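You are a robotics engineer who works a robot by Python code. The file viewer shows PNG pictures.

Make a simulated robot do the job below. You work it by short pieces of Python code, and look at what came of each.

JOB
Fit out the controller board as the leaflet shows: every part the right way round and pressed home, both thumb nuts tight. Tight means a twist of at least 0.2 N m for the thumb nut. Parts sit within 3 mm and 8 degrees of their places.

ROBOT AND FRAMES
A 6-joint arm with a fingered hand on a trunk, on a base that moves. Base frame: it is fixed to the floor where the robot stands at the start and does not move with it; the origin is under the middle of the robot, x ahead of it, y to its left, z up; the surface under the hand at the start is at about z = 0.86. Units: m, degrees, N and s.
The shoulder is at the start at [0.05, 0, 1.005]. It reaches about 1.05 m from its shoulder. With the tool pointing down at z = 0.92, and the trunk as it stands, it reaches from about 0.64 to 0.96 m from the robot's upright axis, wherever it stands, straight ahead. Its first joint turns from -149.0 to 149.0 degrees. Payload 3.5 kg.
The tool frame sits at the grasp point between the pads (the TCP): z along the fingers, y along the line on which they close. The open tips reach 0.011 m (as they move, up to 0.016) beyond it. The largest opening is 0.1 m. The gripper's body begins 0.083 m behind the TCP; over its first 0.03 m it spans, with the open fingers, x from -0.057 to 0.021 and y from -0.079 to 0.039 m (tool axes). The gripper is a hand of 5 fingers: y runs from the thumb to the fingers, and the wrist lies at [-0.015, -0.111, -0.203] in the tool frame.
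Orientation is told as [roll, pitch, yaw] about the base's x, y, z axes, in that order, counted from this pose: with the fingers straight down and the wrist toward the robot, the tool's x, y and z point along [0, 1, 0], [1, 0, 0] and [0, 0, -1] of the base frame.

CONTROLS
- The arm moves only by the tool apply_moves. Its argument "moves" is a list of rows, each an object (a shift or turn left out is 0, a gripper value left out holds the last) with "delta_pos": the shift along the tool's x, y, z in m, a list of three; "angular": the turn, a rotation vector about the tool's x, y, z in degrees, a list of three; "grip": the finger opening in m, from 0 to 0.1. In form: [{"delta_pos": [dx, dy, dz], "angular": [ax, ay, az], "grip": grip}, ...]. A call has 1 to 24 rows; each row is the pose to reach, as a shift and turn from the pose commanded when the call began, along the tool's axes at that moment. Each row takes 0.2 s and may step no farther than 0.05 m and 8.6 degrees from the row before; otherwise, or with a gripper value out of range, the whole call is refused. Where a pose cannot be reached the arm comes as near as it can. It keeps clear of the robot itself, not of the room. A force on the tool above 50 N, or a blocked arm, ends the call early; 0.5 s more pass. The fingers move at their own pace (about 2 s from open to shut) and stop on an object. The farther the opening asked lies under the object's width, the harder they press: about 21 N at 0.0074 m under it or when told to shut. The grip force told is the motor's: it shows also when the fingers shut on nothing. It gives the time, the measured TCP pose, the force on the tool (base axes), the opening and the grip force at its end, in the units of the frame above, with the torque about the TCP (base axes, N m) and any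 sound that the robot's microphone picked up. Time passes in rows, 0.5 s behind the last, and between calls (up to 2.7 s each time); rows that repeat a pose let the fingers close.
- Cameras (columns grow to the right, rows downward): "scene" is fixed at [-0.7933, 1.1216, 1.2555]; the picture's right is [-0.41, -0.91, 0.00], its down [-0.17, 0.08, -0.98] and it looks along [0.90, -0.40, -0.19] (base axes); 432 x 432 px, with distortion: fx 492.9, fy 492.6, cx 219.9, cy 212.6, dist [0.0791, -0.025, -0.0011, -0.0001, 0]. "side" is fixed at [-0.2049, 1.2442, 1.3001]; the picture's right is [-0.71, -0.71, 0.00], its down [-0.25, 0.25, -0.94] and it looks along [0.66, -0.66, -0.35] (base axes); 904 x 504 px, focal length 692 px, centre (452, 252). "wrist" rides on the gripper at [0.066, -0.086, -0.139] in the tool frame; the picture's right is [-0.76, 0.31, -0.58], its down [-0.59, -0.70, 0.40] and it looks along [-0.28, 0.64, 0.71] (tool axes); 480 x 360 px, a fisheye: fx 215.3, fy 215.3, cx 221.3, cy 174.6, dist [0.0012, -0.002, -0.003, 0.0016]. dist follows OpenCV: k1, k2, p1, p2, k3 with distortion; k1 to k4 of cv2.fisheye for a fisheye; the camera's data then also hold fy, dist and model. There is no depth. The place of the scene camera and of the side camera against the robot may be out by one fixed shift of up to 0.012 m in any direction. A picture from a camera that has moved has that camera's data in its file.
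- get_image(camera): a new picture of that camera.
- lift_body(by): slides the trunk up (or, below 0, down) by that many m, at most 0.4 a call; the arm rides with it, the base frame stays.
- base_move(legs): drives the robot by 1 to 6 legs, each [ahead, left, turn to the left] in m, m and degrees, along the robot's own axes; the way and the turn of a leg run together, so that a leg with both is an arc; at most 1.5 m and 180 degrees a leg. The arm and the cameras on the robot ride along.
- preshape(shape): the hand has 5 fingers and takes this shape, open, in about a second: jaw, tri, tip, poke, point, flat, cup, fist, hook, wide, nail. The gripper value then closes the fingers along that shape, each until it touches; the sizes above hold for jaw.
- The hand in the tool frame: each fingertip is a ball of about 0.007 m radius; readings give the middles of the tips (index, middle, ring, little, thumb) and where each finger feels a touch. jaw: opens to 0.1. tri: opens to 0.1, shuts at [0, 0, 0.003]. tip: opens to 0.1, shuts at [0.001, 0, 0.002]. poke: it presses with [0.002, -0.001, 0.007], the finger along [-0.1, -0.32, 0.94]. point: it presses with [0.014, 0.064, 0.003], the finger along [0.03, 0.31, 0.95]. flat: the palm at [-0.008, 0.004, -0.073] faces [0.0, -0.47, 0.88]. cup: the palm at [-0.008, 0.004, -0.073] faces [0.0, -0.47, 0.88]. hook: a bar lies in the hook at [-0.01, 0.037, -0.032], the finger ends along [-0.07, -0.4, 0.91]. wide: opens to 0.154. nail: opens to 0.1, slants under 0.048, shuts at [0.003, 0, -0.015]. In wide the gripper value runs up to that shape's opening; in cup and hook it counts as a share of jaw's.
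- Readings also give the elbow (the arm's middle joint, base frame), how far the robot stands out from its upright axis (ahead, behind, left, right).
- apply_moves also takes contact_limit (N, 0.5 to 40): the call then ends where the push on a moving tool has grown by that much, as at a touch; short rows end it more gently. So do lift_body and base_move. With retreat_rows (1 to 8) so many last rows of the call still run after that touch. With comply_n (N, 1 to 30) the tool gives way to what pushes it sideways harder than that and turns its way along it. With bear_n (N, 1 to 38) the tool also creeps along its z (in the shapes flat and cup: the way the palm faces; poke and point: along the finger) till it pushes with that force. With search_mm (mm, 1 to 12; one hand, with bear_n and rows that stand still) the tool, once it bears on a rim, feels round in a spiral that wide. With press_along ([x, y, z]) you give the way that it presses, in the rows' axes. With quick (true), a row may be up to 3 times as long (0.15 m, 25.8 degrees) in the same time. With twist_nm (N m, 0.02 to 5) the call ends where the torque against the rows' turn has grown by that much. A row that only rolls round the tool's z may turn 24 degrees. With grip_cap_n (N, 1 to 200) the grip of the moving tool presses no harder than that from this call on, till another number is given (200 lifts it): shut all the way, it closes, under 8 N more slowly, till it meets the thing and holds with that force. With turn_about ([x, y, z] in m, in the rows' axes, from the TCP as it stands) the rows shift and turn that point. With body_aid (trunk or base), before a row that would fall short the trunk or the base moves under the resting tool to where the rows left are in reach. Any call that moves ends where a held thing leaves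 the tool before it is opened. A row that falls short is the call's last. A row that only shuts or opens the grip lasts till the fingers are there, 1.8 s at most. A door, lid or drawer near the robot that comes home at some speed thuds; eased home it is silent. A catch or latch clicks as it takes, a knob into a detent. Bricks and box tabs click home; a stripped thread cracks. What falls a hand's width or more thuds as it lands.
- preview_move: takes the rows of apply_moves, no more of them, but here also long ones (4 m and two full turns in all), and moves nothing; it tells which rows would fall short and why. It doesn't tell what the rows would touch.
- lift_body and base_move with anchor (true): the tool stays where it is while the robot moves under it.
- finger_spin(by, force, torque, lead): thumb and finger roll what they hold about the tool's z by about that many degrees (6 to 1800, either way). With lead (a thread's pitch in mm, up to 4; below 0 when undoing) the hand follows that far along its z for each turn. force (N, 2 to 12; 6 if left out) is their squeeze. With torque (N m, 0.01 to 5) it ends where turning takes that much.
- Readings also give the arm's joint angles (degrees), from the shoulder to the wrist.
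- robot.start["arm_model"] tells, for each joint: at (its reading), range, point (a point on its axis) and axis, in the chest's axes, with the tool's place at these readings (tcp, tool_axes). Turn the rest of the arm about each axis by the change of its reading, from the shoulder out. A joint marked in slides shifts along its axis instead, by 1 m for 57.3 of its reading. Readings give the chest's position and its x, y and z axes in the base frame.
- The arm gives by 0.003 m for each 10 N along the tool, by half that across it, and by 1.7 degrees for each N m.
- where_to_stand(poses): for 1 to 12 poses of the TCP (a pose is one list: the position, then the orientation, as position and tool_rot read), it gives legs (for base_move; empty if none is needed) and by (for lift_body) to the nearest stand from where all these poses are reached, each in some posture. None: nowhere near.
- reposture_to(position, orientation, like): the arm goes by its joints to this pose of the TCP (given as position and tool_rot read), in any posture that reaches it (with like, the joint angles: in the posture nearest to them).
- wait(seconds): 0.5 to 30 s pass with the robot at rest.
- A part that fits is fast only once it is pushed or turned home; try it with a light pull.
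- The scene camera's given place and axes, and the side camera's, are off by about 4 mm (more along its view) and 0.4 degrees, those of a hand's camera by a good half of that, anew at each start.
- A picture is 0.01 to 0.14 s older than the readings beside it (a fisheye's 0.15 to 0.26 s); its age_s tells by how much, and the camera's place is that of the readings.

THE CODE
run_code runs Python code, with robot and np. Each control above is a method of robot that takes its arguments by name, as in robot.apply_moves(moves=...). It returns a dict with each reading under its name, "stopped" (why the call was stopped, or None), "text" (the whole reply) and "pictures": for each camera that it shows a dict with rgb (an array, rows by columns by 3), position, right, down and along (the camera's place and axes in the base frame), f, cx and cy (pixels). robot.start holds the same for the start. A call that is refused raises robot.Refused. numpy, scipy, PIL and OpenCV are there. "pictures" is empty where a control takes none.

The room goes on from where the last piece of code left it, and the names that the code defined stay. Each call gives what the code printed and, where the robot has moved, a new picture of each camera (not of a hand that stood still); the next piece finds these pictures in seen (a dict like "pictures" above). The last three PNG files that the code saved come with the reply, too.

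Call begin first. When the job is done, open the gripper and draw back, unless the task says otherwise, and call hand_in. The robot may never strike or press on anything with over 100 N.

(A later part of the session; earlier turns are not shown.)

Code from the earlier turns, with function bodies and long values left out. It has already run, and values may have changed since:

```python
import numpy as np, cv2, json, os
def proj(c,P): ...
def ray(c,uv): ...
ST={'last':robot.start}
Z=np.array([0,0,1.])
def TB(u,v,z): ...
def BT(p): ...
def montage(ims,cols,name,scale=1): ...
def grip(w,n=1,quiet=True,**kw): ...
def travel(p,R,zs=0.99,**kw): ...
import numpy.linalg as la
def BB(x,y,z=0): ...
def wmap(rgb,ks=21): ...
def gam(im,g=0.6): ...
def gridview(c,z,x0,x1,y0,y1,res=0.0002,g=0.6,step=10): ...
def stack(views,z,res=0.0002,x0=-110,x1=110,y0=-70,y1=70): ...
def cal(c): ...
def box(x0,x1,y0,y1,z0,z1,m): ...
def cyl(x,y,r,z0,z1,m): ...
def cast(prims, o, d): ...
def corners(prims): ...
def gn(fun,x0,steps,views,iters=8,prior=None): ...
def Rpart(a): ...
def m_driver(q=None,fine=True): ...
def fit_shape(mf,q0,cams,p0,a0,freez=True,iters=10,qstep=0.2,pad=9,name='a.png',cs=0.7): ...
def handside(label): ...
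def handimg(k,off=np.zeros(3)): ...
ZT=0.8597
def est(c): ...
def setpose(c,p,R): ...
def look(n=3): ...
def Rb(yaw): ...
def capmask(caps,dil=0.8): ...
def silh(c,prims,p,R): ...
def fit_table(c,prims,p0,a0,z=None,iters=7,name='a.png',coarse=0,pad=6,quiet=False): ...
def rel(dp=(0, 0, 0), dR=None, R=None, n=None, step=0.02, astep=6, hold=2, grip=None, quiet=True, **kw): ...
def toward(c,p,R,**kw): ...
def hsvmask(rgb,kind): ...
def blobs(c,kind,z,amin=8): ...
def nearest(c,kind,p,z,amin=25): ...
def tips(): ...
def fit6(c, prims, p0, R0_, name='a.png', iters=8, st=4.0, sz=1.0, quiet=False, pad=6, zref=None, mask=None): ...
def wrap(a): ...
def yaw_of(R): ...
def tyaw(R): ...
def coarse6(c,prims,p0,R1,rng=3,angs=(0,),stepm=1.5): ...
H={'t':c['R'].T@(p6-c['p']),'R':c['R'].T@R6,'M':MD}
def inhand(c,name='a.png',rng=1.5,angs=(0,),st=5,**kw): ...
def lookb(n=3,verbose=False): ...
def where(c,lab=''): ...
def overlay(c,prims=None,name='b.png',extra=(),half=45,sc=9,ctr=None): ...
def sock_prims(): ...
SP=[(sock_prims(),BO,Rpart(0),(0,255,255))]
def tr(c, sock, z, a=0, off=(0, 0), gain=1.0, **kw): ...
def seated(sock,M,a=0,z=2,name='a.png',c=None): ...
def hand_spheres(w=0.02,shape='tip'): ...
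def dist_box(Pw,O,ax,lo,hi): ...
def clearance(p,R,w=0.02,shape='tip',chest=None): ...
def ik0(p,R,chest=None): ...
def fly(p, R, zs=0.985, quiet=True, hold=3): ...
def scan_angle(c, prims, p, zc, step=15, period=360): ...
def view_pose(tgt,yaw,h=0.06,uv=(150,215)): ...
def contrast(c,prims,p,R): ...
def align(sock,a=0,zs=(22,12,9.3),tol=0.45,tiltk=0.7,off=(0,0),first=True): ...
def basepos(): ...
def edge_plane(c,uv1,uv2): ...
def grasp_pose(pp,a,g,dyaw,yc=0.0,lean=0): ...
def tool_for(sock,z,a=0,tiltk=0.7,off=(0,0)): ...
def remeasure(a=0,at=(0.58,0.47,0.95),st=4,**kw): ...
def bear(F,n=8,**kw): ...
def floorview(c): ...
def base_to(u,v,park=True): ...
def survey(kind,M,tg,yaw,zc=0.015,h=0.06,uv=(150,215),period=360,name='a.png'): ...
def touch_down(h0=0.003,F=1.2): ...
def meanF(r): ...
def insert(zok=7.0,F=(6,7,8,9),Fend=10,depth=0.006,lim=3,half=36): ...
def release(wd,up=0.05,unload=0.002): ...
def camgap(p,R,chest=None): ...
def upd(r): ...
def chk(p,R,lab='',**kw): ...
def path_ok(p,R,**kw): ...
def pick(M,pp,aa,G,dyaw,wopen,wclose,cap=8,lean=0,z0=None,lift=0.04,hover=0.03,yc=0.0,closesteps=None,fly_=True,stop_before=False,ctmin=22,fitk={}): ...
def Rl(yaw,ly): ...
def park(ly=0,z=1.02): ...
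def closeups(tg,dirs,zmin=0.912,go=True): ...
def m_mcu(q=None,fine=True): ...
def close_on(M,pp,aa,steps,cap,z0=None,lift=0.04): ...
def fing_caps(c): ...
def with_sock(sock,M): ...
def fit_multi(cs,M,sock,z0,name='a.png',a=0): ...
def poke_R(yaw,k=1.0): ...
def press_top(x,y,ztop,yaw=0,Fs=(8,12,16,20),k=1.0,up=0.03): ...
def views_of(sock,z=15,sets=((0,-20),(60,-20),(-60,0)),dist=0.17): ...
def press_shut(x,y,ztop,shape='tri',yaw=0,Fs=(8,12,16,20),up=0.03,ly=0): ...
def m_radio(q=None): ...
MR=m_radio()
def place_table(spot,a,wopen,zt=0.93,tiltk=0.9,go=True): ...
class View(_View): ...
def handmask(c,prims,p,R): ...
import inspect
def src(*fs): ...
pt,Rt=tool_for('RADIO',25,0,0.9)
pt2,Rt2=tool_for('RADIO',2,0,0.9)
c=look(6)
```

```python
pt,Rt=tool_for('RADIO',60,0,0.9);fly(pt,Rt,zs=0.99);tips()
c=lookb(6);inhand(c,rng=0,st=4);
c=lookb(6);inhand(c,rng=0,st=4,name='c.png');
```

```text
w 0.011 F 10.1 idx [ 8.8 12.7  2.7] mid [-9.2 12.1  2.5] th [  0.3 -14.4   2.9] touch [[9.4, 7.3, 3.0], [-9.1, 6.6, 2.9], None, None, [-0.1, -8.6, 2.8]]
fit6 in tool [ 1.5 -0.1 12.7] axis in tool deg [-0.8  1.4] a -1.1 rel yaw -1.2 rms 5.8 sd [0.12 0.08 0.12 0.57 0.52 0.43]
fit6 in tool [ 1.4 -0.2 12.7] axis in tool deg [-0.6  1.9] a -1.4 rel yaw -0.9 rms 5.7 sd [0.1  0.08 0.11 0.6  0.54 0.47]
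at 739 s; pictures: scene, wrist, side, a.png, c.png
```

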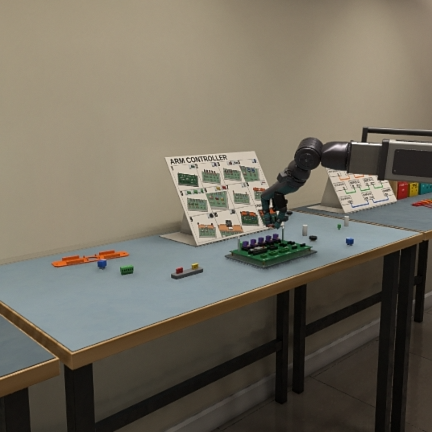

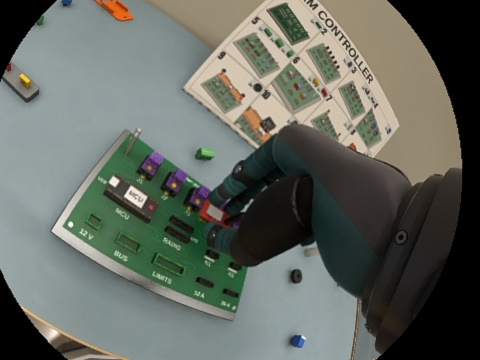

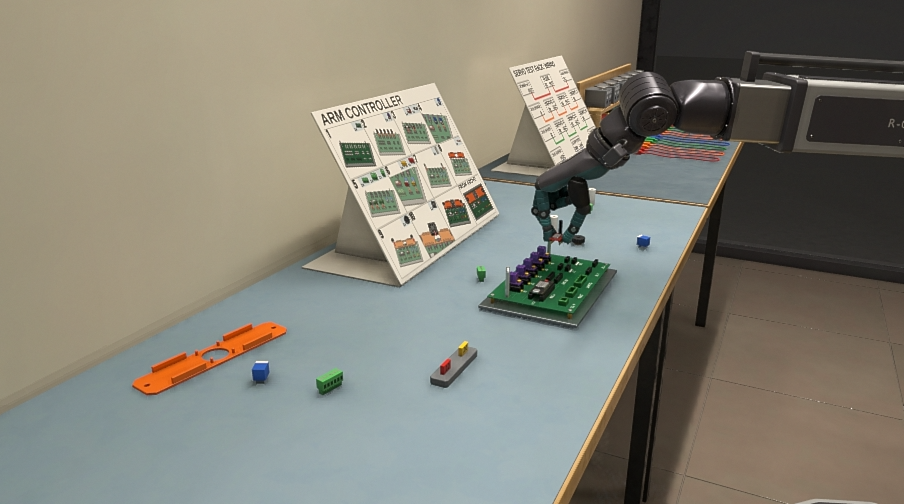

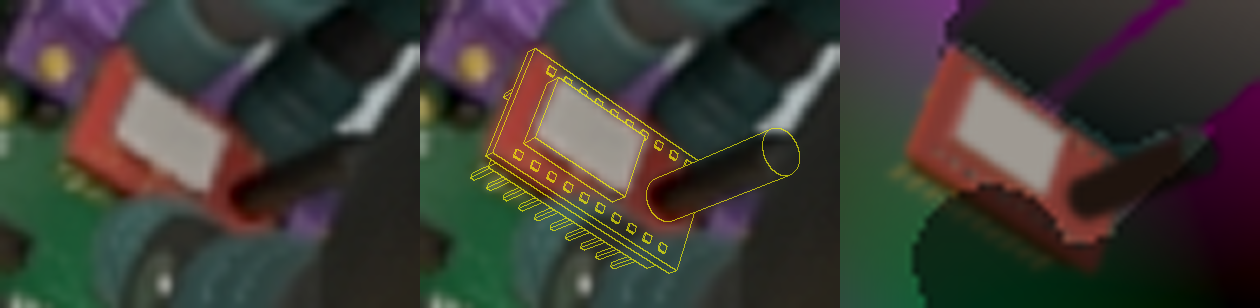

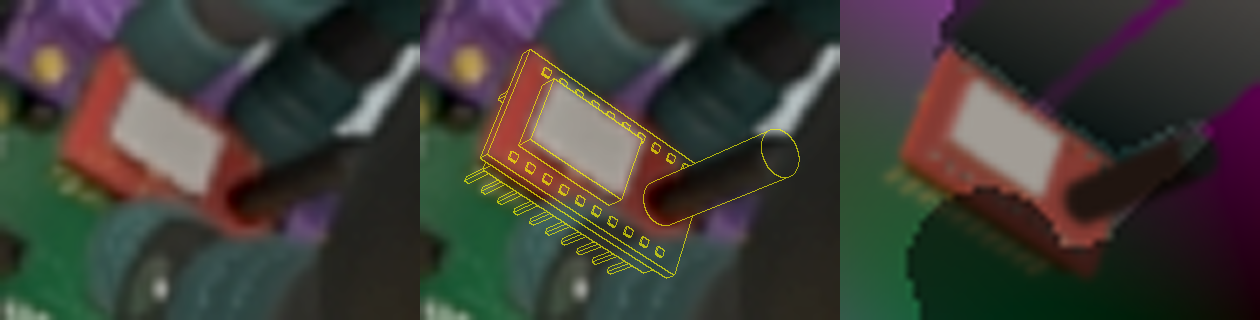

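```python
H['t']=np.array([0.0017,0.0,0.0127])
c=align('RADIO',tiltk=0.9,zs=(25,13,9.6));overlay(c,extra=SP,half=36)
```

```text
part at [-1.73 -3.91 25.68] a 0.1 tilt [0.1 0. ]
 part at [-3.   -3.55 13.73] a 0.1 tilt [ 0.1 -0. ]
 part at [-1.66 -3.56  9.55] a 0.0 tilt [ 0.1 -0. ]
 part at [-1.72 -3.51  9.68] a 0.1 tilt [ 0.1 -0. ]
 part at [-2.7  -4.24  9.56] a 0.1 tilt [ 0.2 -0. ]
at 746 s; pictures: scene, wrist, side, b.png
```

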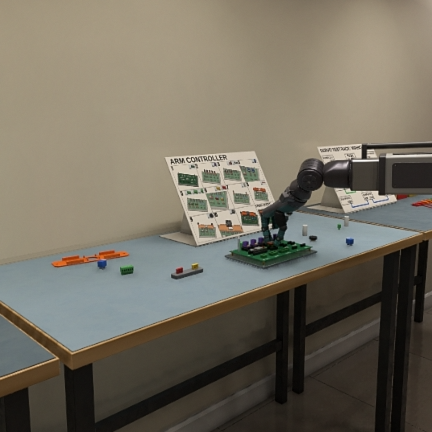

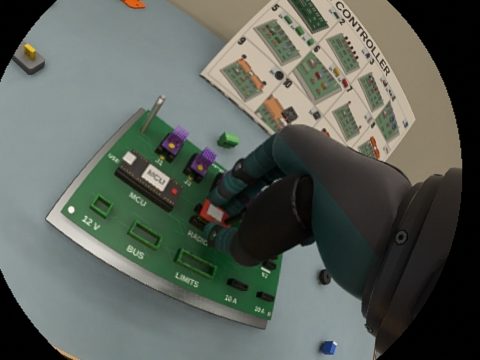

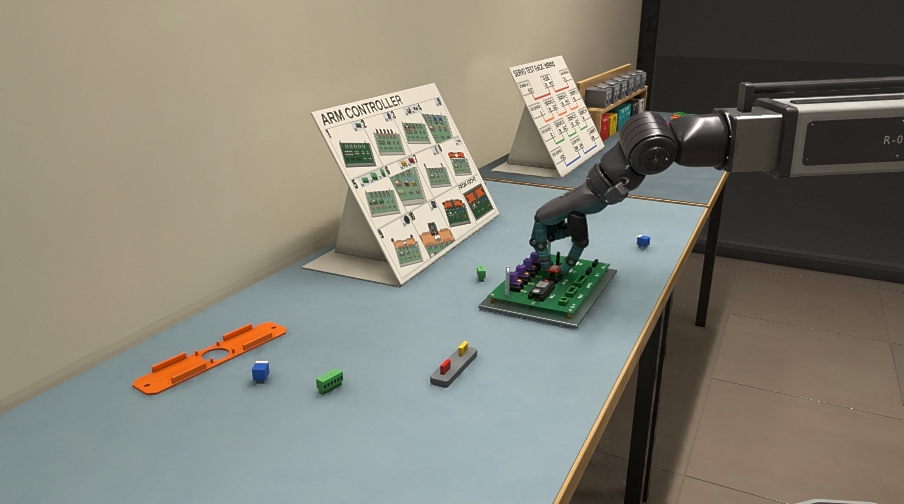

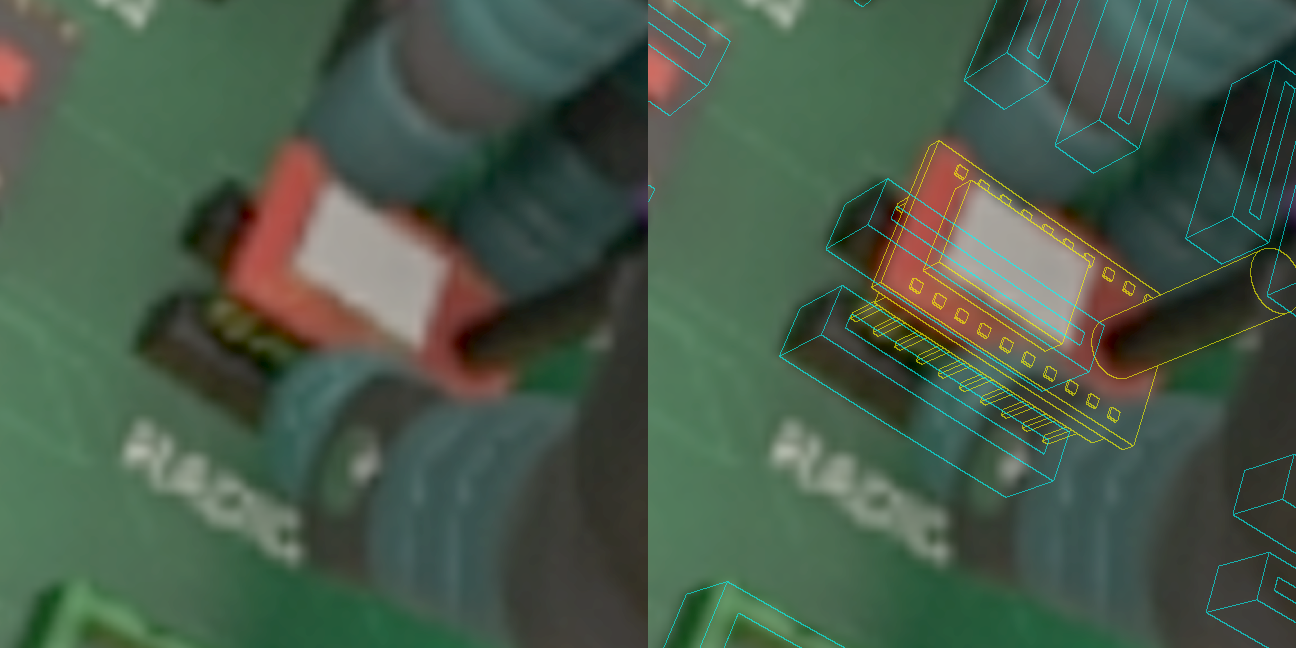

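```python
rel(BB(0.6,0.2,0)-BB(0,0,0),hold=3);c=lookb();where(c)
ok=insert(F=(6,8));print(ok);tips()
```

```text
part at [-2.2  -4.92  9.4 ] a 0.1 tilt [0.1 0. ]
after touch part at [-1.58 -4.07  4.36] a 0.1 tilt [ 0.1 -0.1]
time_s=751.4 position=[0.3831, 0.4226, 0.8955] tool_rot=[-0.5, -2.0, 17.9] wrist_force=[-0.4, -0.5, 4.9] ft_torque=[-0.02, 0.01, -0.02] width=0.013 grasp_force=10.0 joint angles=[-29.0, 86.6, 0.0, 2.6, -22.4, -53.6, 36.5] | mean force: [0.7, 0.82, 4.55] | touch: [[0.0066, 0.0084, 0.0002], [-0.009, 0.0077, 0.002], -, -, [-0.001, -0.0085, 0.0018]] | joints allow a turn about the tool's z of: [110.0, -160.0]
bear 6 part at [-1.64 -4.21  2.13] a 0.1 tilt [ 0.2 -0.1]
  side force [ 0.5 -0.5  0. ]
time_s=754.4 position=[0.3855, 0.423, 0.8944] tool_rot=[-0.3, -2.1, 17.9] wrist_force=[2.1, 1.1, 7.3] ft_torque=[0.02, -0.02, -0.01] width=0.0102 grasp_force=8.6 joint angles=[-28.9, 86.5, 0.0, 2.6, -22.4, -53.3, 36.6] | mean force: [1.51, -0.01, 6.83] | touch: [[0.008, 0.0079, 0.0022], [-0.0077, 0.0089, 0.0024], -, -, [-0.0012, -0.0074, 0.0033]] | joints allow a turn about the tool's z of: [110.0, -160.0]
bear 8 part at [-1.15 -3.82  0.88] a 0.1 tilt [ 0.2 -0.2]
  side force [2.2 0.3 0. ]
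False
  w 0.0103 F 9.2 idx [ 8.4 11.2  3.2] mid [-8.9 12.   3.2] th [ -1.3 -12.    2.9] touch [[8.1, 8.6, 1.5], [-9.1, 8.2, 2.8], None, None, [-0.9, -8.2, 3.1]]
at 756 s; pictures: scene, wrist, side, b.png
```

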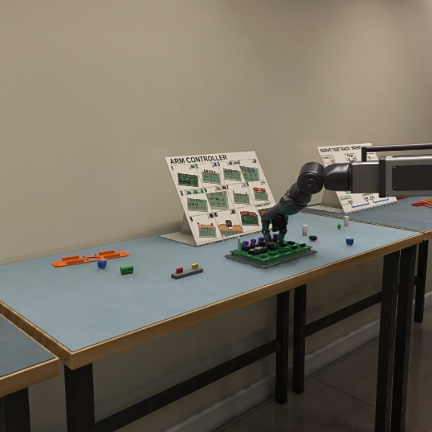

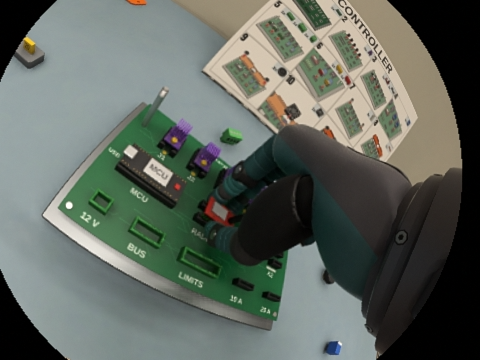

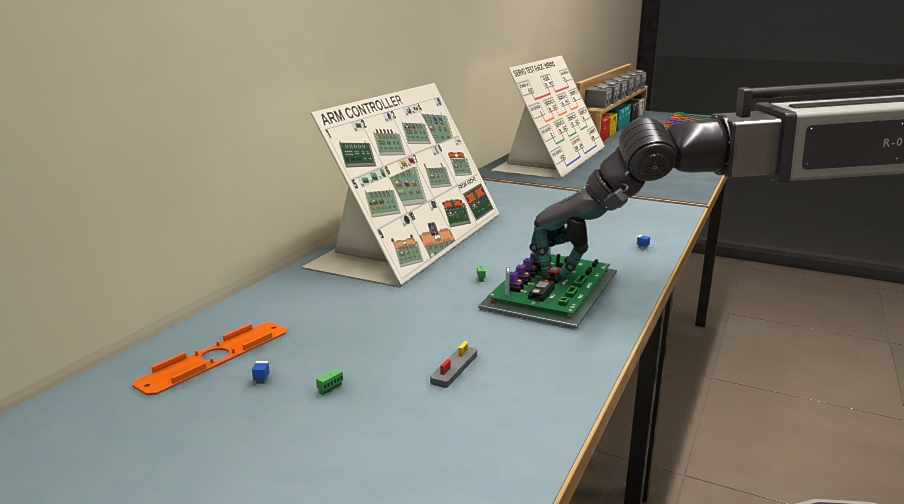

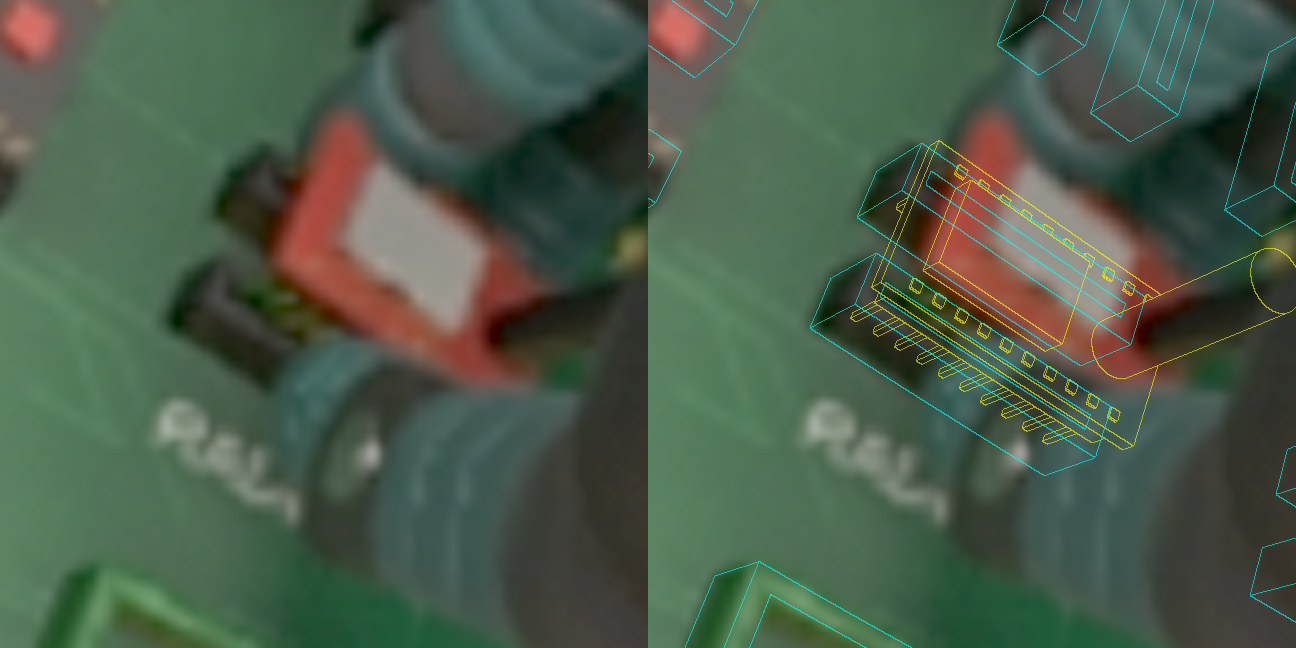

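```python
c=lookb(6)
q=fit_multi([c],MR,'RADIO',6.5)
```

```text
RADIO offset [0.31 0.11] z 6.52 rot [ 0.5  5.7 -0.4] rms 4.0 sd [0.09 0.1  0.11 0.37 0.31 0.27]
at 756 s; pictures: a.png
```

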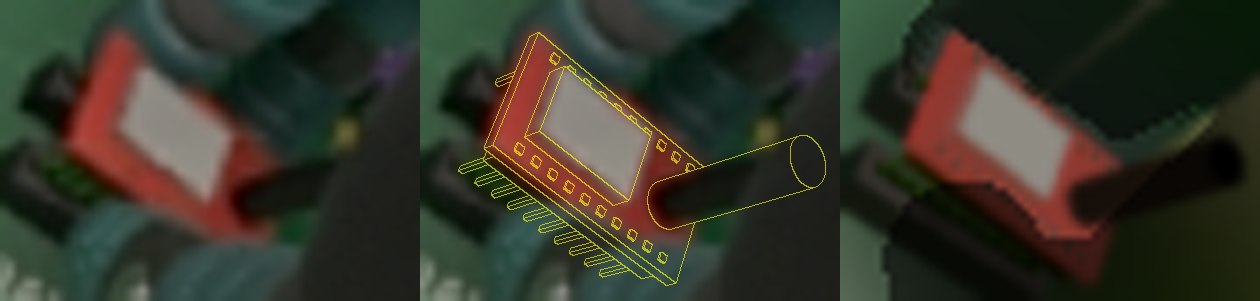

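```python
release(0.030,up=0.05)
c=lookb(6);q=fit_multi([c],MR,'RADIO',6.5)
grip(0.0,2,grip_cap_n=200);upd(robot.wait(seconds=1.0));tips()
```

```text
w 0.0309 F 0.0 idx [ 7.8 22.1  3.7] mid [-8.7 21.4  4.1] th [  0.2 -22.7   3.1] touch None
RADIO offset [0.61 0.15] z 7.19 rot [ 1.7  5.2 -1.6] rms 6.2 sd [0.17 0.15 0.2  0.7  0.62 0.44]
  w 0.0 F 21.3 idx [8.7 4.9 2. ] mid [-7.9  2.1  3.1] th [ 0.2 -2.6  2.4] touch None
at 765 s; pictures: scene, wrist, side, a.png
```

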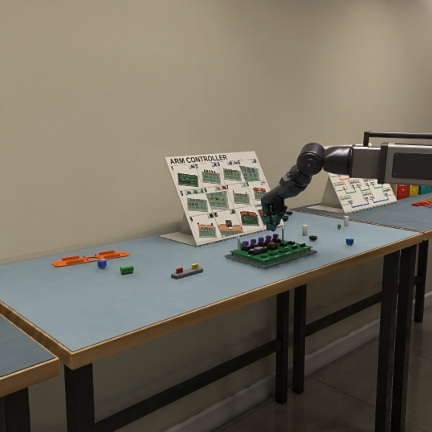

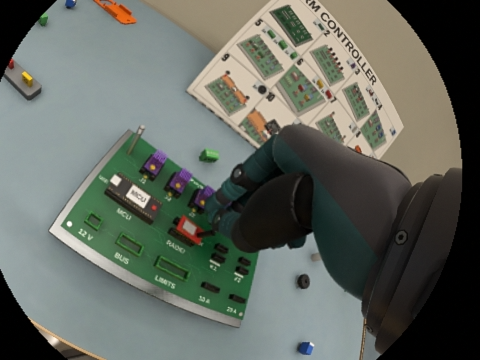

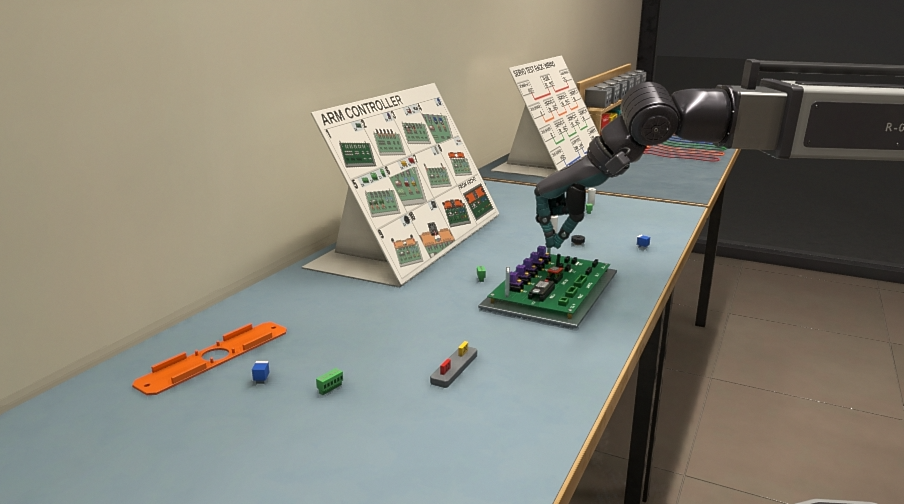

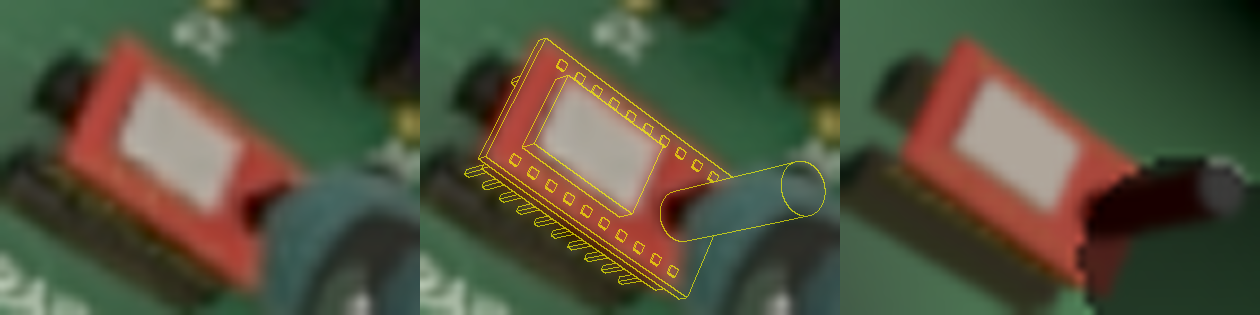

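```python
snap=press_shut(-9.8,-4,20.5,shape='tri',yaw=0,Fs=(5,8,11,14,17),up=0.04);print(snap)
grip(0.035,2,grip_cap_n=10);c=lookb(6);q=fit_multi([c],MR,'RADIO',2.5 if snap else 6)
```

```text
w 0.0 F 21.0 idx [9.4 3.6 0.9] mid [-9.3 -5.2  0.3] th [ 0.2  6.3 -1.5] touch None
touch at [-9.9 -4.1 18.4]
  w 0.0 F 21.1 idx [9.3 3.5 1.3] mid [-10.   -5.7  -1.3] th [-0.1  8.  -2.2] touch None
time_s=779.9 position=[0.382, 0.434, 0.9043] tool_rot=[0.1, 0.0, 18.8] wrist_force=[-0.2, 0.5, 4.5] ft_torque=[-0.05, -0.01, -0.01] width=0.0 grasp_force=21.1 joint angles=[-29.2, 88.1, 0.0, 3.1, -19.8, -56.1, 34.5] | mean force: [-0.43, 1.21, 3.76] | joints allow a turn about the tool's z of: [100.0, -150.0]
5 [-10.   -4.2  15. ]
  w 0.0 F 21.1 idx [9.3 3.5 1.3] mid [-9.3 -5.6 -1. ] th [-0.1  8.  -2.2] touch None
time_s=782.4 position=[0.3808, 0.4328, 0.9027] tool_rot=[0.1, 0.0, 18.8] wrist_force=[0.4, 1.9, 6.3] ft_torque=[-0.03, -0.05, -0.03] width=0.0 grasp_force=21.1 joint angles=[-29.2, 87.8, 0.0, 3.1, -19.8, -55.8, 34.6] | mean force: [-0.44, 2.01, 6.77] | joints allow a turn about the tool's z of: [100.0, -150.0]
8 [-10.4  -4.1  12.5]
  w 0.0 F 21.1 idx [9.3 3.5 1.3] mid [-9.3 -7.9 -1.7] th [ 0.6  9.1 -2.1] touch None
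time_s=784.9 position=[0.3826, 0.4335, 0.8996] tool_rot=[0.1, 0.0, 18.8] wrist_force=[-1.7, 2.8, 10.1] ft_torque=[-0.06, -0.02, -0.04] width=0.0 grasp_force=21.5 joint angles=[-29.2, 87.6, 0.0, 3.1, -20.0, -55.6, 34.7] | mean force: [-0.56, 2.83, 9.64] | touch: [-, [-0.0075, -0.0018, -0.004], -, -, -] | joints allow a turn about the tool's z of: [100.0, -150.0]
11 [-10.8  -4.1  10.3]
  w 0.0 F 21.5 idx [9.7 1.8 0.8] mid [-9.  -8.4 -3.7] th [ 0.6  9.1 -2.1] touch [None, [-7.5, -1.8, -4.0], None, None, None]
   HEARD at 787.4 ['heard: snap']
time_s=787.4 position=[0.3826, 0.4333, 0.8967] tool_rot=[0.0, -0.1, 18.8] wrist_force=[-0.3, 2.8, 13.4] ft_torque=[-0.08, 0.02, 0.03] width=0.0 grasp_force=21.1 joint angles=[-29.3, 87.2, 0.0, 3.2, -20.1, -55.2, 35.0] | mean force: [-0.55, 2.81, 11.73] | touch: [-, [-0.0078, -0.0015, -0.0039], -, -, -] | joints allow a turn about the tool's z of: [100.0, -160.0] | heard: snap
14 [-10.7  -3.8   6.6]
  w 0.0 F 21.1 idx [9.3 3.2 1.2] mid [-9.7 -9.3 -3.1] th [-0.2  9.7 -2.7] touch [None, [-7.8, -1.5, -3.9], None, None, None]
time_s=789.9 position=[0.3831, 0.4347, 0.895] tool_rot=[0.1, -0.1, 18.8] wrist_force=[-0.2, 4.2, 16.3] ft_torque=[-0.07, -0.05, 0.02] width=0.0 grasp_force=21.0 joint angles=[-29.2, 86.9, 0.0, 3.2, -20.1, -54.8, 35.0] | mean force: [-0.19, 3.72, 15.58] | touch: [-, [-0.0097, -0.0042, -0.0046], -, -, -] | joints allow a turn about the tool's z of: [110.0, -160.0]
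17 [-11.6  -3.5   4.3]
  w 0.0 F 21.0 idx [9.  1.2 0.8] mid [ -9.6 -11.1  -4.3] th [-0.1 11.  -4.8] touch [None, [-9.7, -4.2, -4.6], None, None, None]
True
RADIO offset [-0.15 -0.1 ] z 2.51 rot [1.3 0.  0.1] rms 6.0 sd [0.22 0.17 0.22 0.59 0.78 0.49]
at 795 s; pictures: scene, wrist, side, a.png
```

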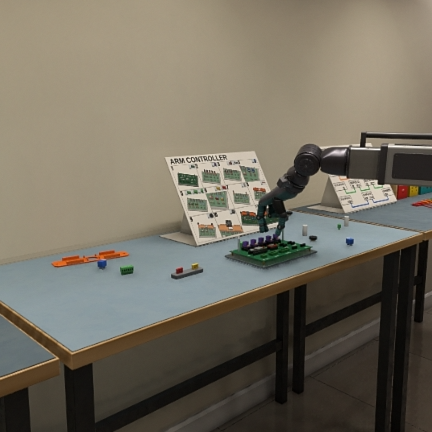

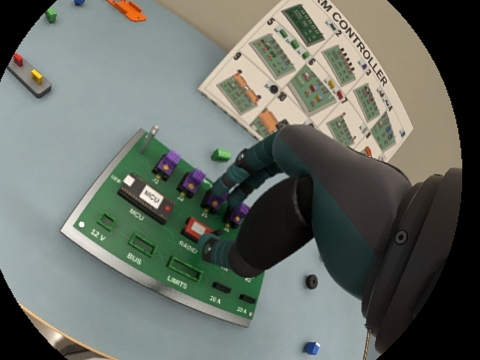

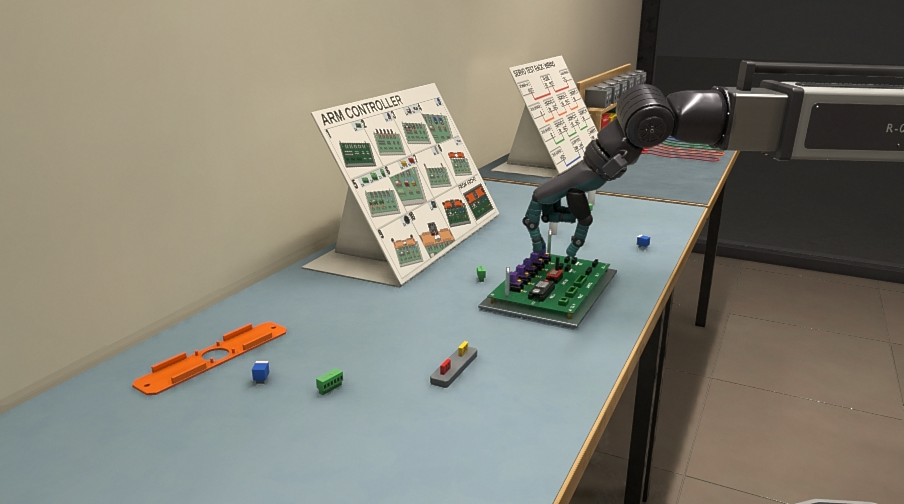

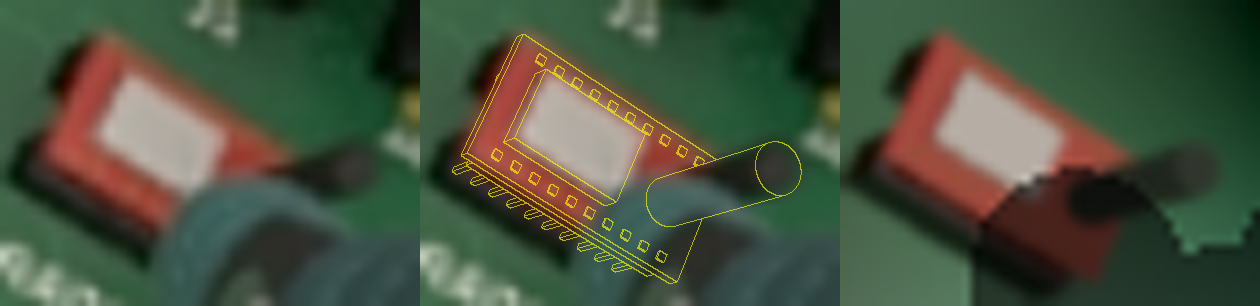

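```python
rel([0,0,0.03]);upd(robot.preshape(shape='fist'))
cs=views_of('RADIO');q=fit_multi(cs,MR,'RADIO',2.2)
```

```text
RADIO offset [ 0.18 -0.  ] z 1.86 rot [-0.2  0.4  0.4] rms 7.0 sd [0.05 0.05 0.06 0.21 0.21 0.14]
at 811 s; pictures: scene, wrist, side, a.png
```

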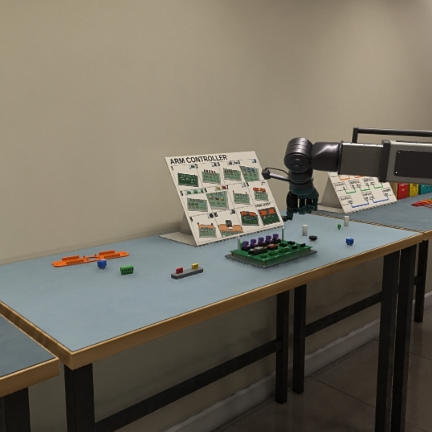

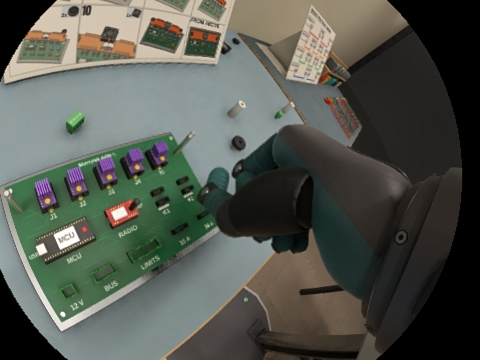

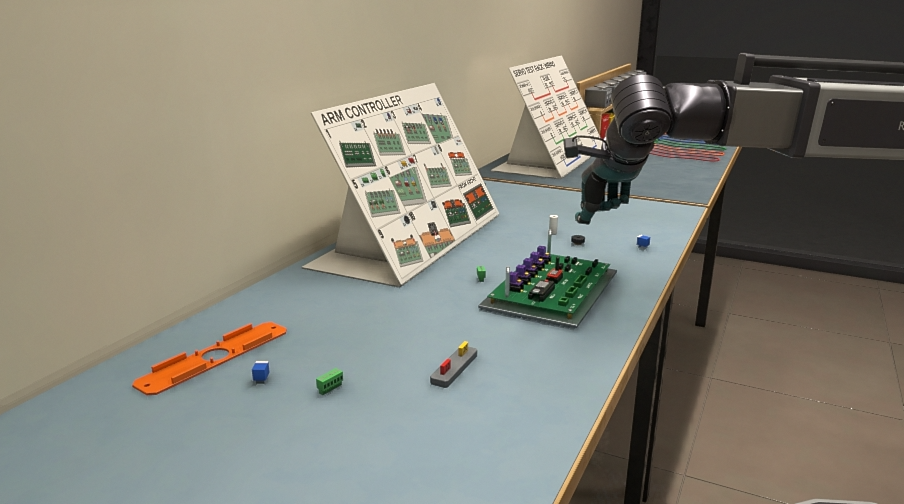

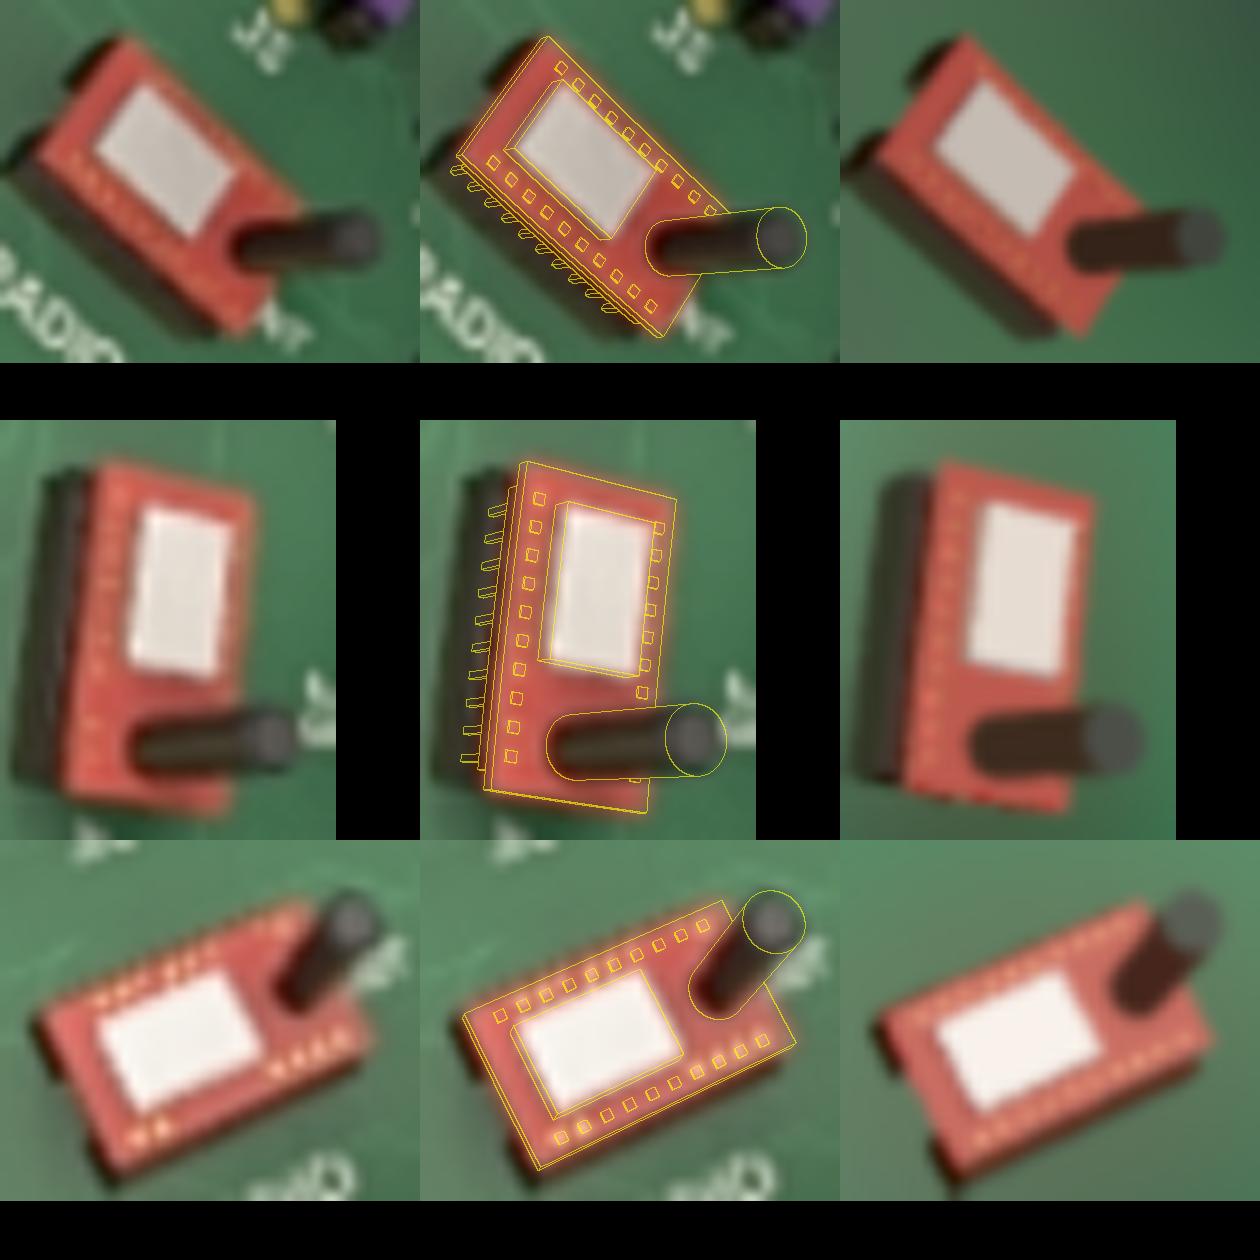

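```python
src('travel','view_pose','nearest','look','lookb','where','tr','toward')
c=cs[0]
for c in cs:
    try:
        q_,d_=nearest(c,'blue',TB(0.421,0.02,ZT),ZT+0.015);print(BT(q_),d_)
    except Exception as e: print(e)
print(ST['last']['chest'] if 'chest' in ST['last'] else ST['last'].keys())
```

```text
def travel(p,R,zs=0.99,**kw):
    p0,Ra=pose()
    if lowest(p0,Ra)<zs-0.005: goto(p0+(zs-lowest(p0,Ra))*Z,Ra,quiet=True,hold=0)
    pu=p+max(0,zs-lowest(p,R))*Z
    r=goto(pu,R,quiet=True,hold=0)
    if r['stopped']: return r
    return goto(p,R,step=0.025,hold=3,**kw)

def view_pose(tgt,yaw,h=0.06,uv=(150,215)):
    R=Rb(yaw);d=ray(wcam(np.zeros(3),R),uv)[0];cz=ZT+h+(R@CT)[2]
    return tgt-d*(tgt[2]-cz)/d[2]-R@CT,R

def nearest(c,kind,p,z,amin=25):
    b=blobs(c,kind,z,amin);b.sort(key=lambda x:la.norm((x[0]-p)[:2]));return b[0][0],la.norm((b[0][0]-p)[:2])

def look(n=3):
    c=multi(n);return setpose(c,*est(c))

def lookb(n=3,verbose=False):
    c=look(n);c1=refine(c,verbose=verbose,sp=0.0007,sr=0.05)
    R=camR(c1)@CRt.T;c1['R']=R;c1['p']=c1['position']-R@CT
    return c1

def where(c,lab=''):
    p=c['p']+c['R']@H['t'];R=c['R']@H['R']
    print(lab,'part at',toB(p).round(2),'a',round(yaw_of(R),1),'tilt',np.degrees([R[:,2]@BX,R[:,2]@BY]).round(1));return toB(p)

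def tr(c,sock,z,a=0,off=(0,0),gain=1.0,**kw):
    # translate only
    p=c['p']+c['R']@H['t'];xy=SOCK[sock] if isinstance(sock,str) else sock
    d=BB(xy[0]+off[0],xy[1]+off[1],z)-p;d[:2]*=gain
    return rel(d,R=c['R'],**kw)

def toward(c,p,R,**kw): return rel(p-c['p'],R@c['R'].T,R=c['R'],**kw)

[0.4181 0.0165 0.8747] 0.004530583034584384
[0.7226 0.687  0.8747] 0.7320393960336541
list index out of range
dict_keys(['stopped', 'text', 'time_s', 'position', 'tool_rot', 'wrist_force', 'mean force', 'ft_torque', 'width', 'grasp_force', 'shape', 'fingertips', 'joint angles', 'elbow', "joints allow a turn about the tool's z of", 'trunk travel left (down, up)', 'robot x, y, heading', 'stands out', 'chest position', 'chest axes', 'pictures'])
at 811 s; pictures: none, as the robot has not moved
```

```python
K2p=TB(0.4181,0.0165,ZT)
pl=closeups(K2p+0.012*Z,[(0.1,-0.8,-0.6),(0.75,-0.2,-0.6),(-0.6,-0.4,-0.7),(0.5,0.6,-0.6)],zmin=0.912)
print([x[2] for x in pl])
```

```text
plan [ 0.3368 -0.0782  0.9381] [-59.  -7. -36.] dist 0.092 [ 0.08 -0.69 -0.72] [[69. 82.]] [ -13.   80.    0.    1.  -66. -108.   43.]
   stud 0.127 leaf 0.285 camgap 0.11
plan [ 0.4724 -0.0785  0.9539] [-86.  26.  16.] dist 0.094 [ 0.43 -0.54 -0.72] [[126.  49.]] [-14.  79.   0.   1. -74. -70. -13.]
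   stud 0.122 leaf 0.206 camgap 0.109
plan [ 0.3836 -0.0943  0.9321] [-61.  -0. -38.] dist 0.092 [-0.51 -0.48 -0.72] [[ 42. 201.]] [  -9.   82.    0.    5.  -63. -108.   36.]
   stud 0.102 leaf 0.232 camgap 0.11
plan [0.483  0.1007 0.9466] [-55. -20. 132.] dist 0.095 [ 0.42  0.59 -0.7 ] [[ 43. 203.]] [  13.   79.    0.    1. -102.   82.   28.]
   stud 0.101 leaf 0.232 camgap 0.109
[np.True_, np.True_, np.True_, np.True_]
at 811 s; pictures: none, as the robot has not moved
```

```python
def crop(c,p,half=45,sc=7,g=0.7):
    u0=proj(c,p)[0]
    X,Y=np.meshgrid(u0[0]+np.arange(-half*sc,half*sc)/sc,u0[1]+np.arange(-half*sc,half*sc)/sc*1.0)
    return gam(cv2.remap(c['rgb'],X.astype(np.float32),Y.astype(np.float32),cv2.INTER_CUBIC),g)
ck=[]
for i in (2,0,1):
    p,R,ok=pl[i];r=travel(p,R,zs=0.96,quiet=True);assert not r['stopped'];ck.append(look(6))
montage([crop(c,K2p+0.012*Z,half=45,sc=5) for c in ck],3,'a.png')
```

```text
at 822 s; pictures: scene, wrist, side, a.png
```

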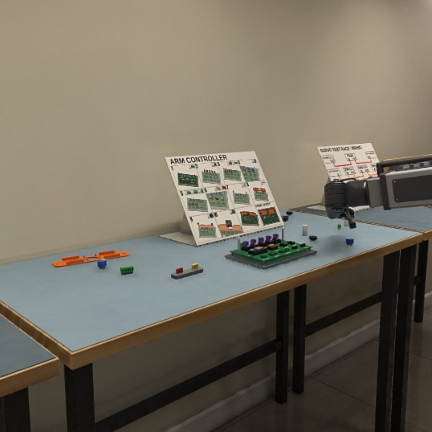

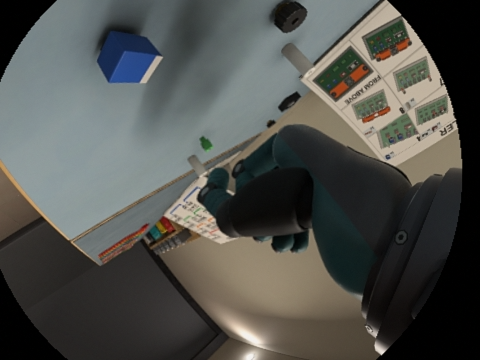

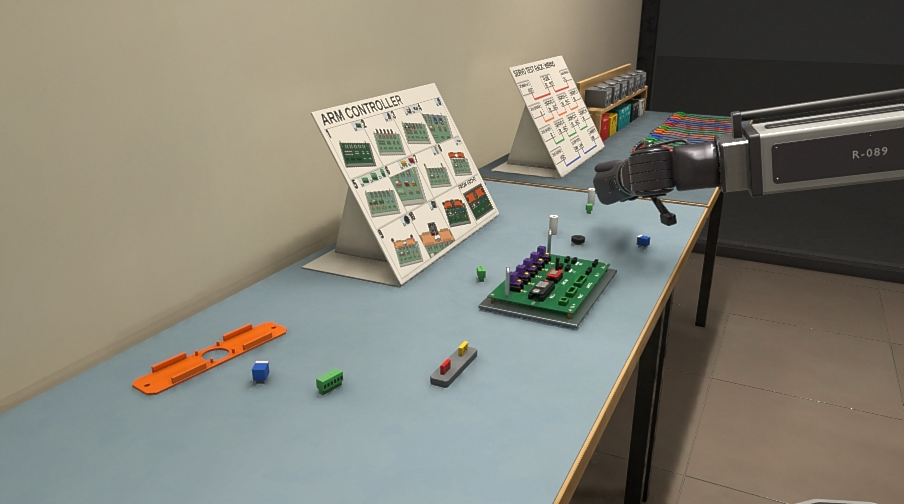

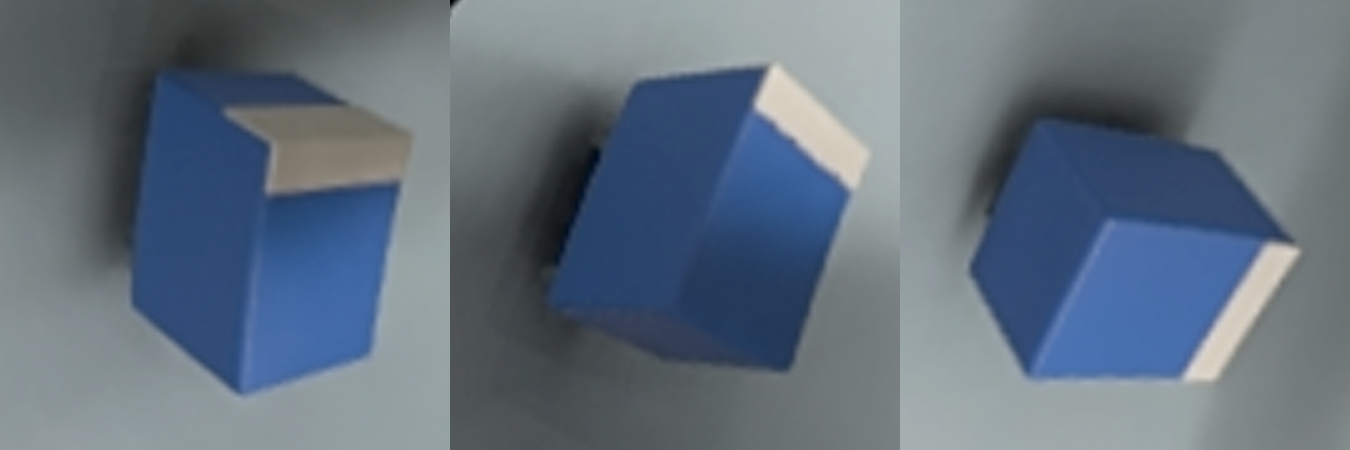

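```python
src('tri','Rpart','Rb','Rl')
def tric(cs,ctr,pts,half=45,sc=5):
    A=np.zeros((3,3));b=np.zeros(3);L=[]
    for c,xy in zip(cs,pts):
        if xy is None: continue
        u=proj(c,ctr)[0]+np.array(xy)/sc-half;d=ray(c,u)[0];d=d/la.norm(d);P_=np.eye(3)-np.outer(d,d);A+=P_;b+=P_@c['position'];L.append((P_,np.array(c['position'])))
    p=la.solve(A,b);return p,max(la.norm(P_@(p-o)) for P_,o in L)*1000
ctr=K2p+0.012*Z
cor={'A':[(270,143),(325,63),(400,245)],'B':[(413,133),(422,155),(315,381)],'C':[(370,355),(340,372),(132,379)],'D':[(243,395),(225,310),(210,220)],'A0':[(160,70),(185,85),(320,150)],'D0':[(130,305),(98,305),(140,118)]}
PP={}
for k,v in cor.items():
    p,e=tric(ck,ctr,v);PP[k]=p;print(k,((BT(p)-[0,0,ZT])*1000).round(1),round(e,2))
```

```text
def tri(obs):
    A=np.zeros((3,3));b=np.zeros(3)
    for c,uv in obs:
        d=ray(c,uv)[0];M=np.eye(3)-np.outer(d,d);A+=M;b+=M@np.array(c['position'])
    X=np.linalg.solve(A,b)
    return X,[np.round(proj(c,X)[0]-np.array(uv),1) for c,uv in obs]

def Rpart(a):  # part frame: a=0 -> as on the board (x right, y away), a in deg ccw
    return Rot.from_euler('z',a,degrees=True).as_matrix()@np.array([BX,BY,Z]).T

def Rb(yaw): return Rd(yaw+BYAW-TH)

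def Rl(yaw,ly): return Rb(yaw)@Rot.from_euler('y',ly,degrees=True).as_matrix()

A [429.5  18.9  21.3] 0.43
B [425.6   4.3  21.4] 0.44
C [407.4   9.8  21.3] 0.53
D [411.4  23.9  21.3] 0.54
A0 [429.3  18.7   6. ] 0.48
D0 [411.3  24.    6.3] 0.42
at 822 s; pictures: none, as the robot has not moved
```

```python
def mk_relay(q):
    w,l,zb,zt,sw,sh=q
    P=[box(-w,w,-l,l,zb,zt,0),box(-w+0.05,w-0.05,-l-0.1,-l+sw,zt-sh,zt+0.1,1)]
    for y in(-6,6):
        for x in(-3.81,-1.27,1.27,3.81): P.append(box(x-.32,x+.32,y-.32,y+.32,0,zb,2))
    return P
q,pK,aK=fit_shape(mk_relay,[7.5,9.5,6.25,21.3,3.2,6],ck,TB(0.4185,0.0142,ZT),163.9,freez=False)
```

```text
q [ 7.37  9.49  5.46 21.36  3.72  6.74] p [0.3917 0.1477 0.8597] [0.4184 0.0143 0.8597] a 163.7 rms 7.64 cam [[-0.17, 0.08, -0.36], [-0.41, 0.26, 0.59], [0.61, -0.39, 0.07]]
at 822 s; pictures: a.png
```

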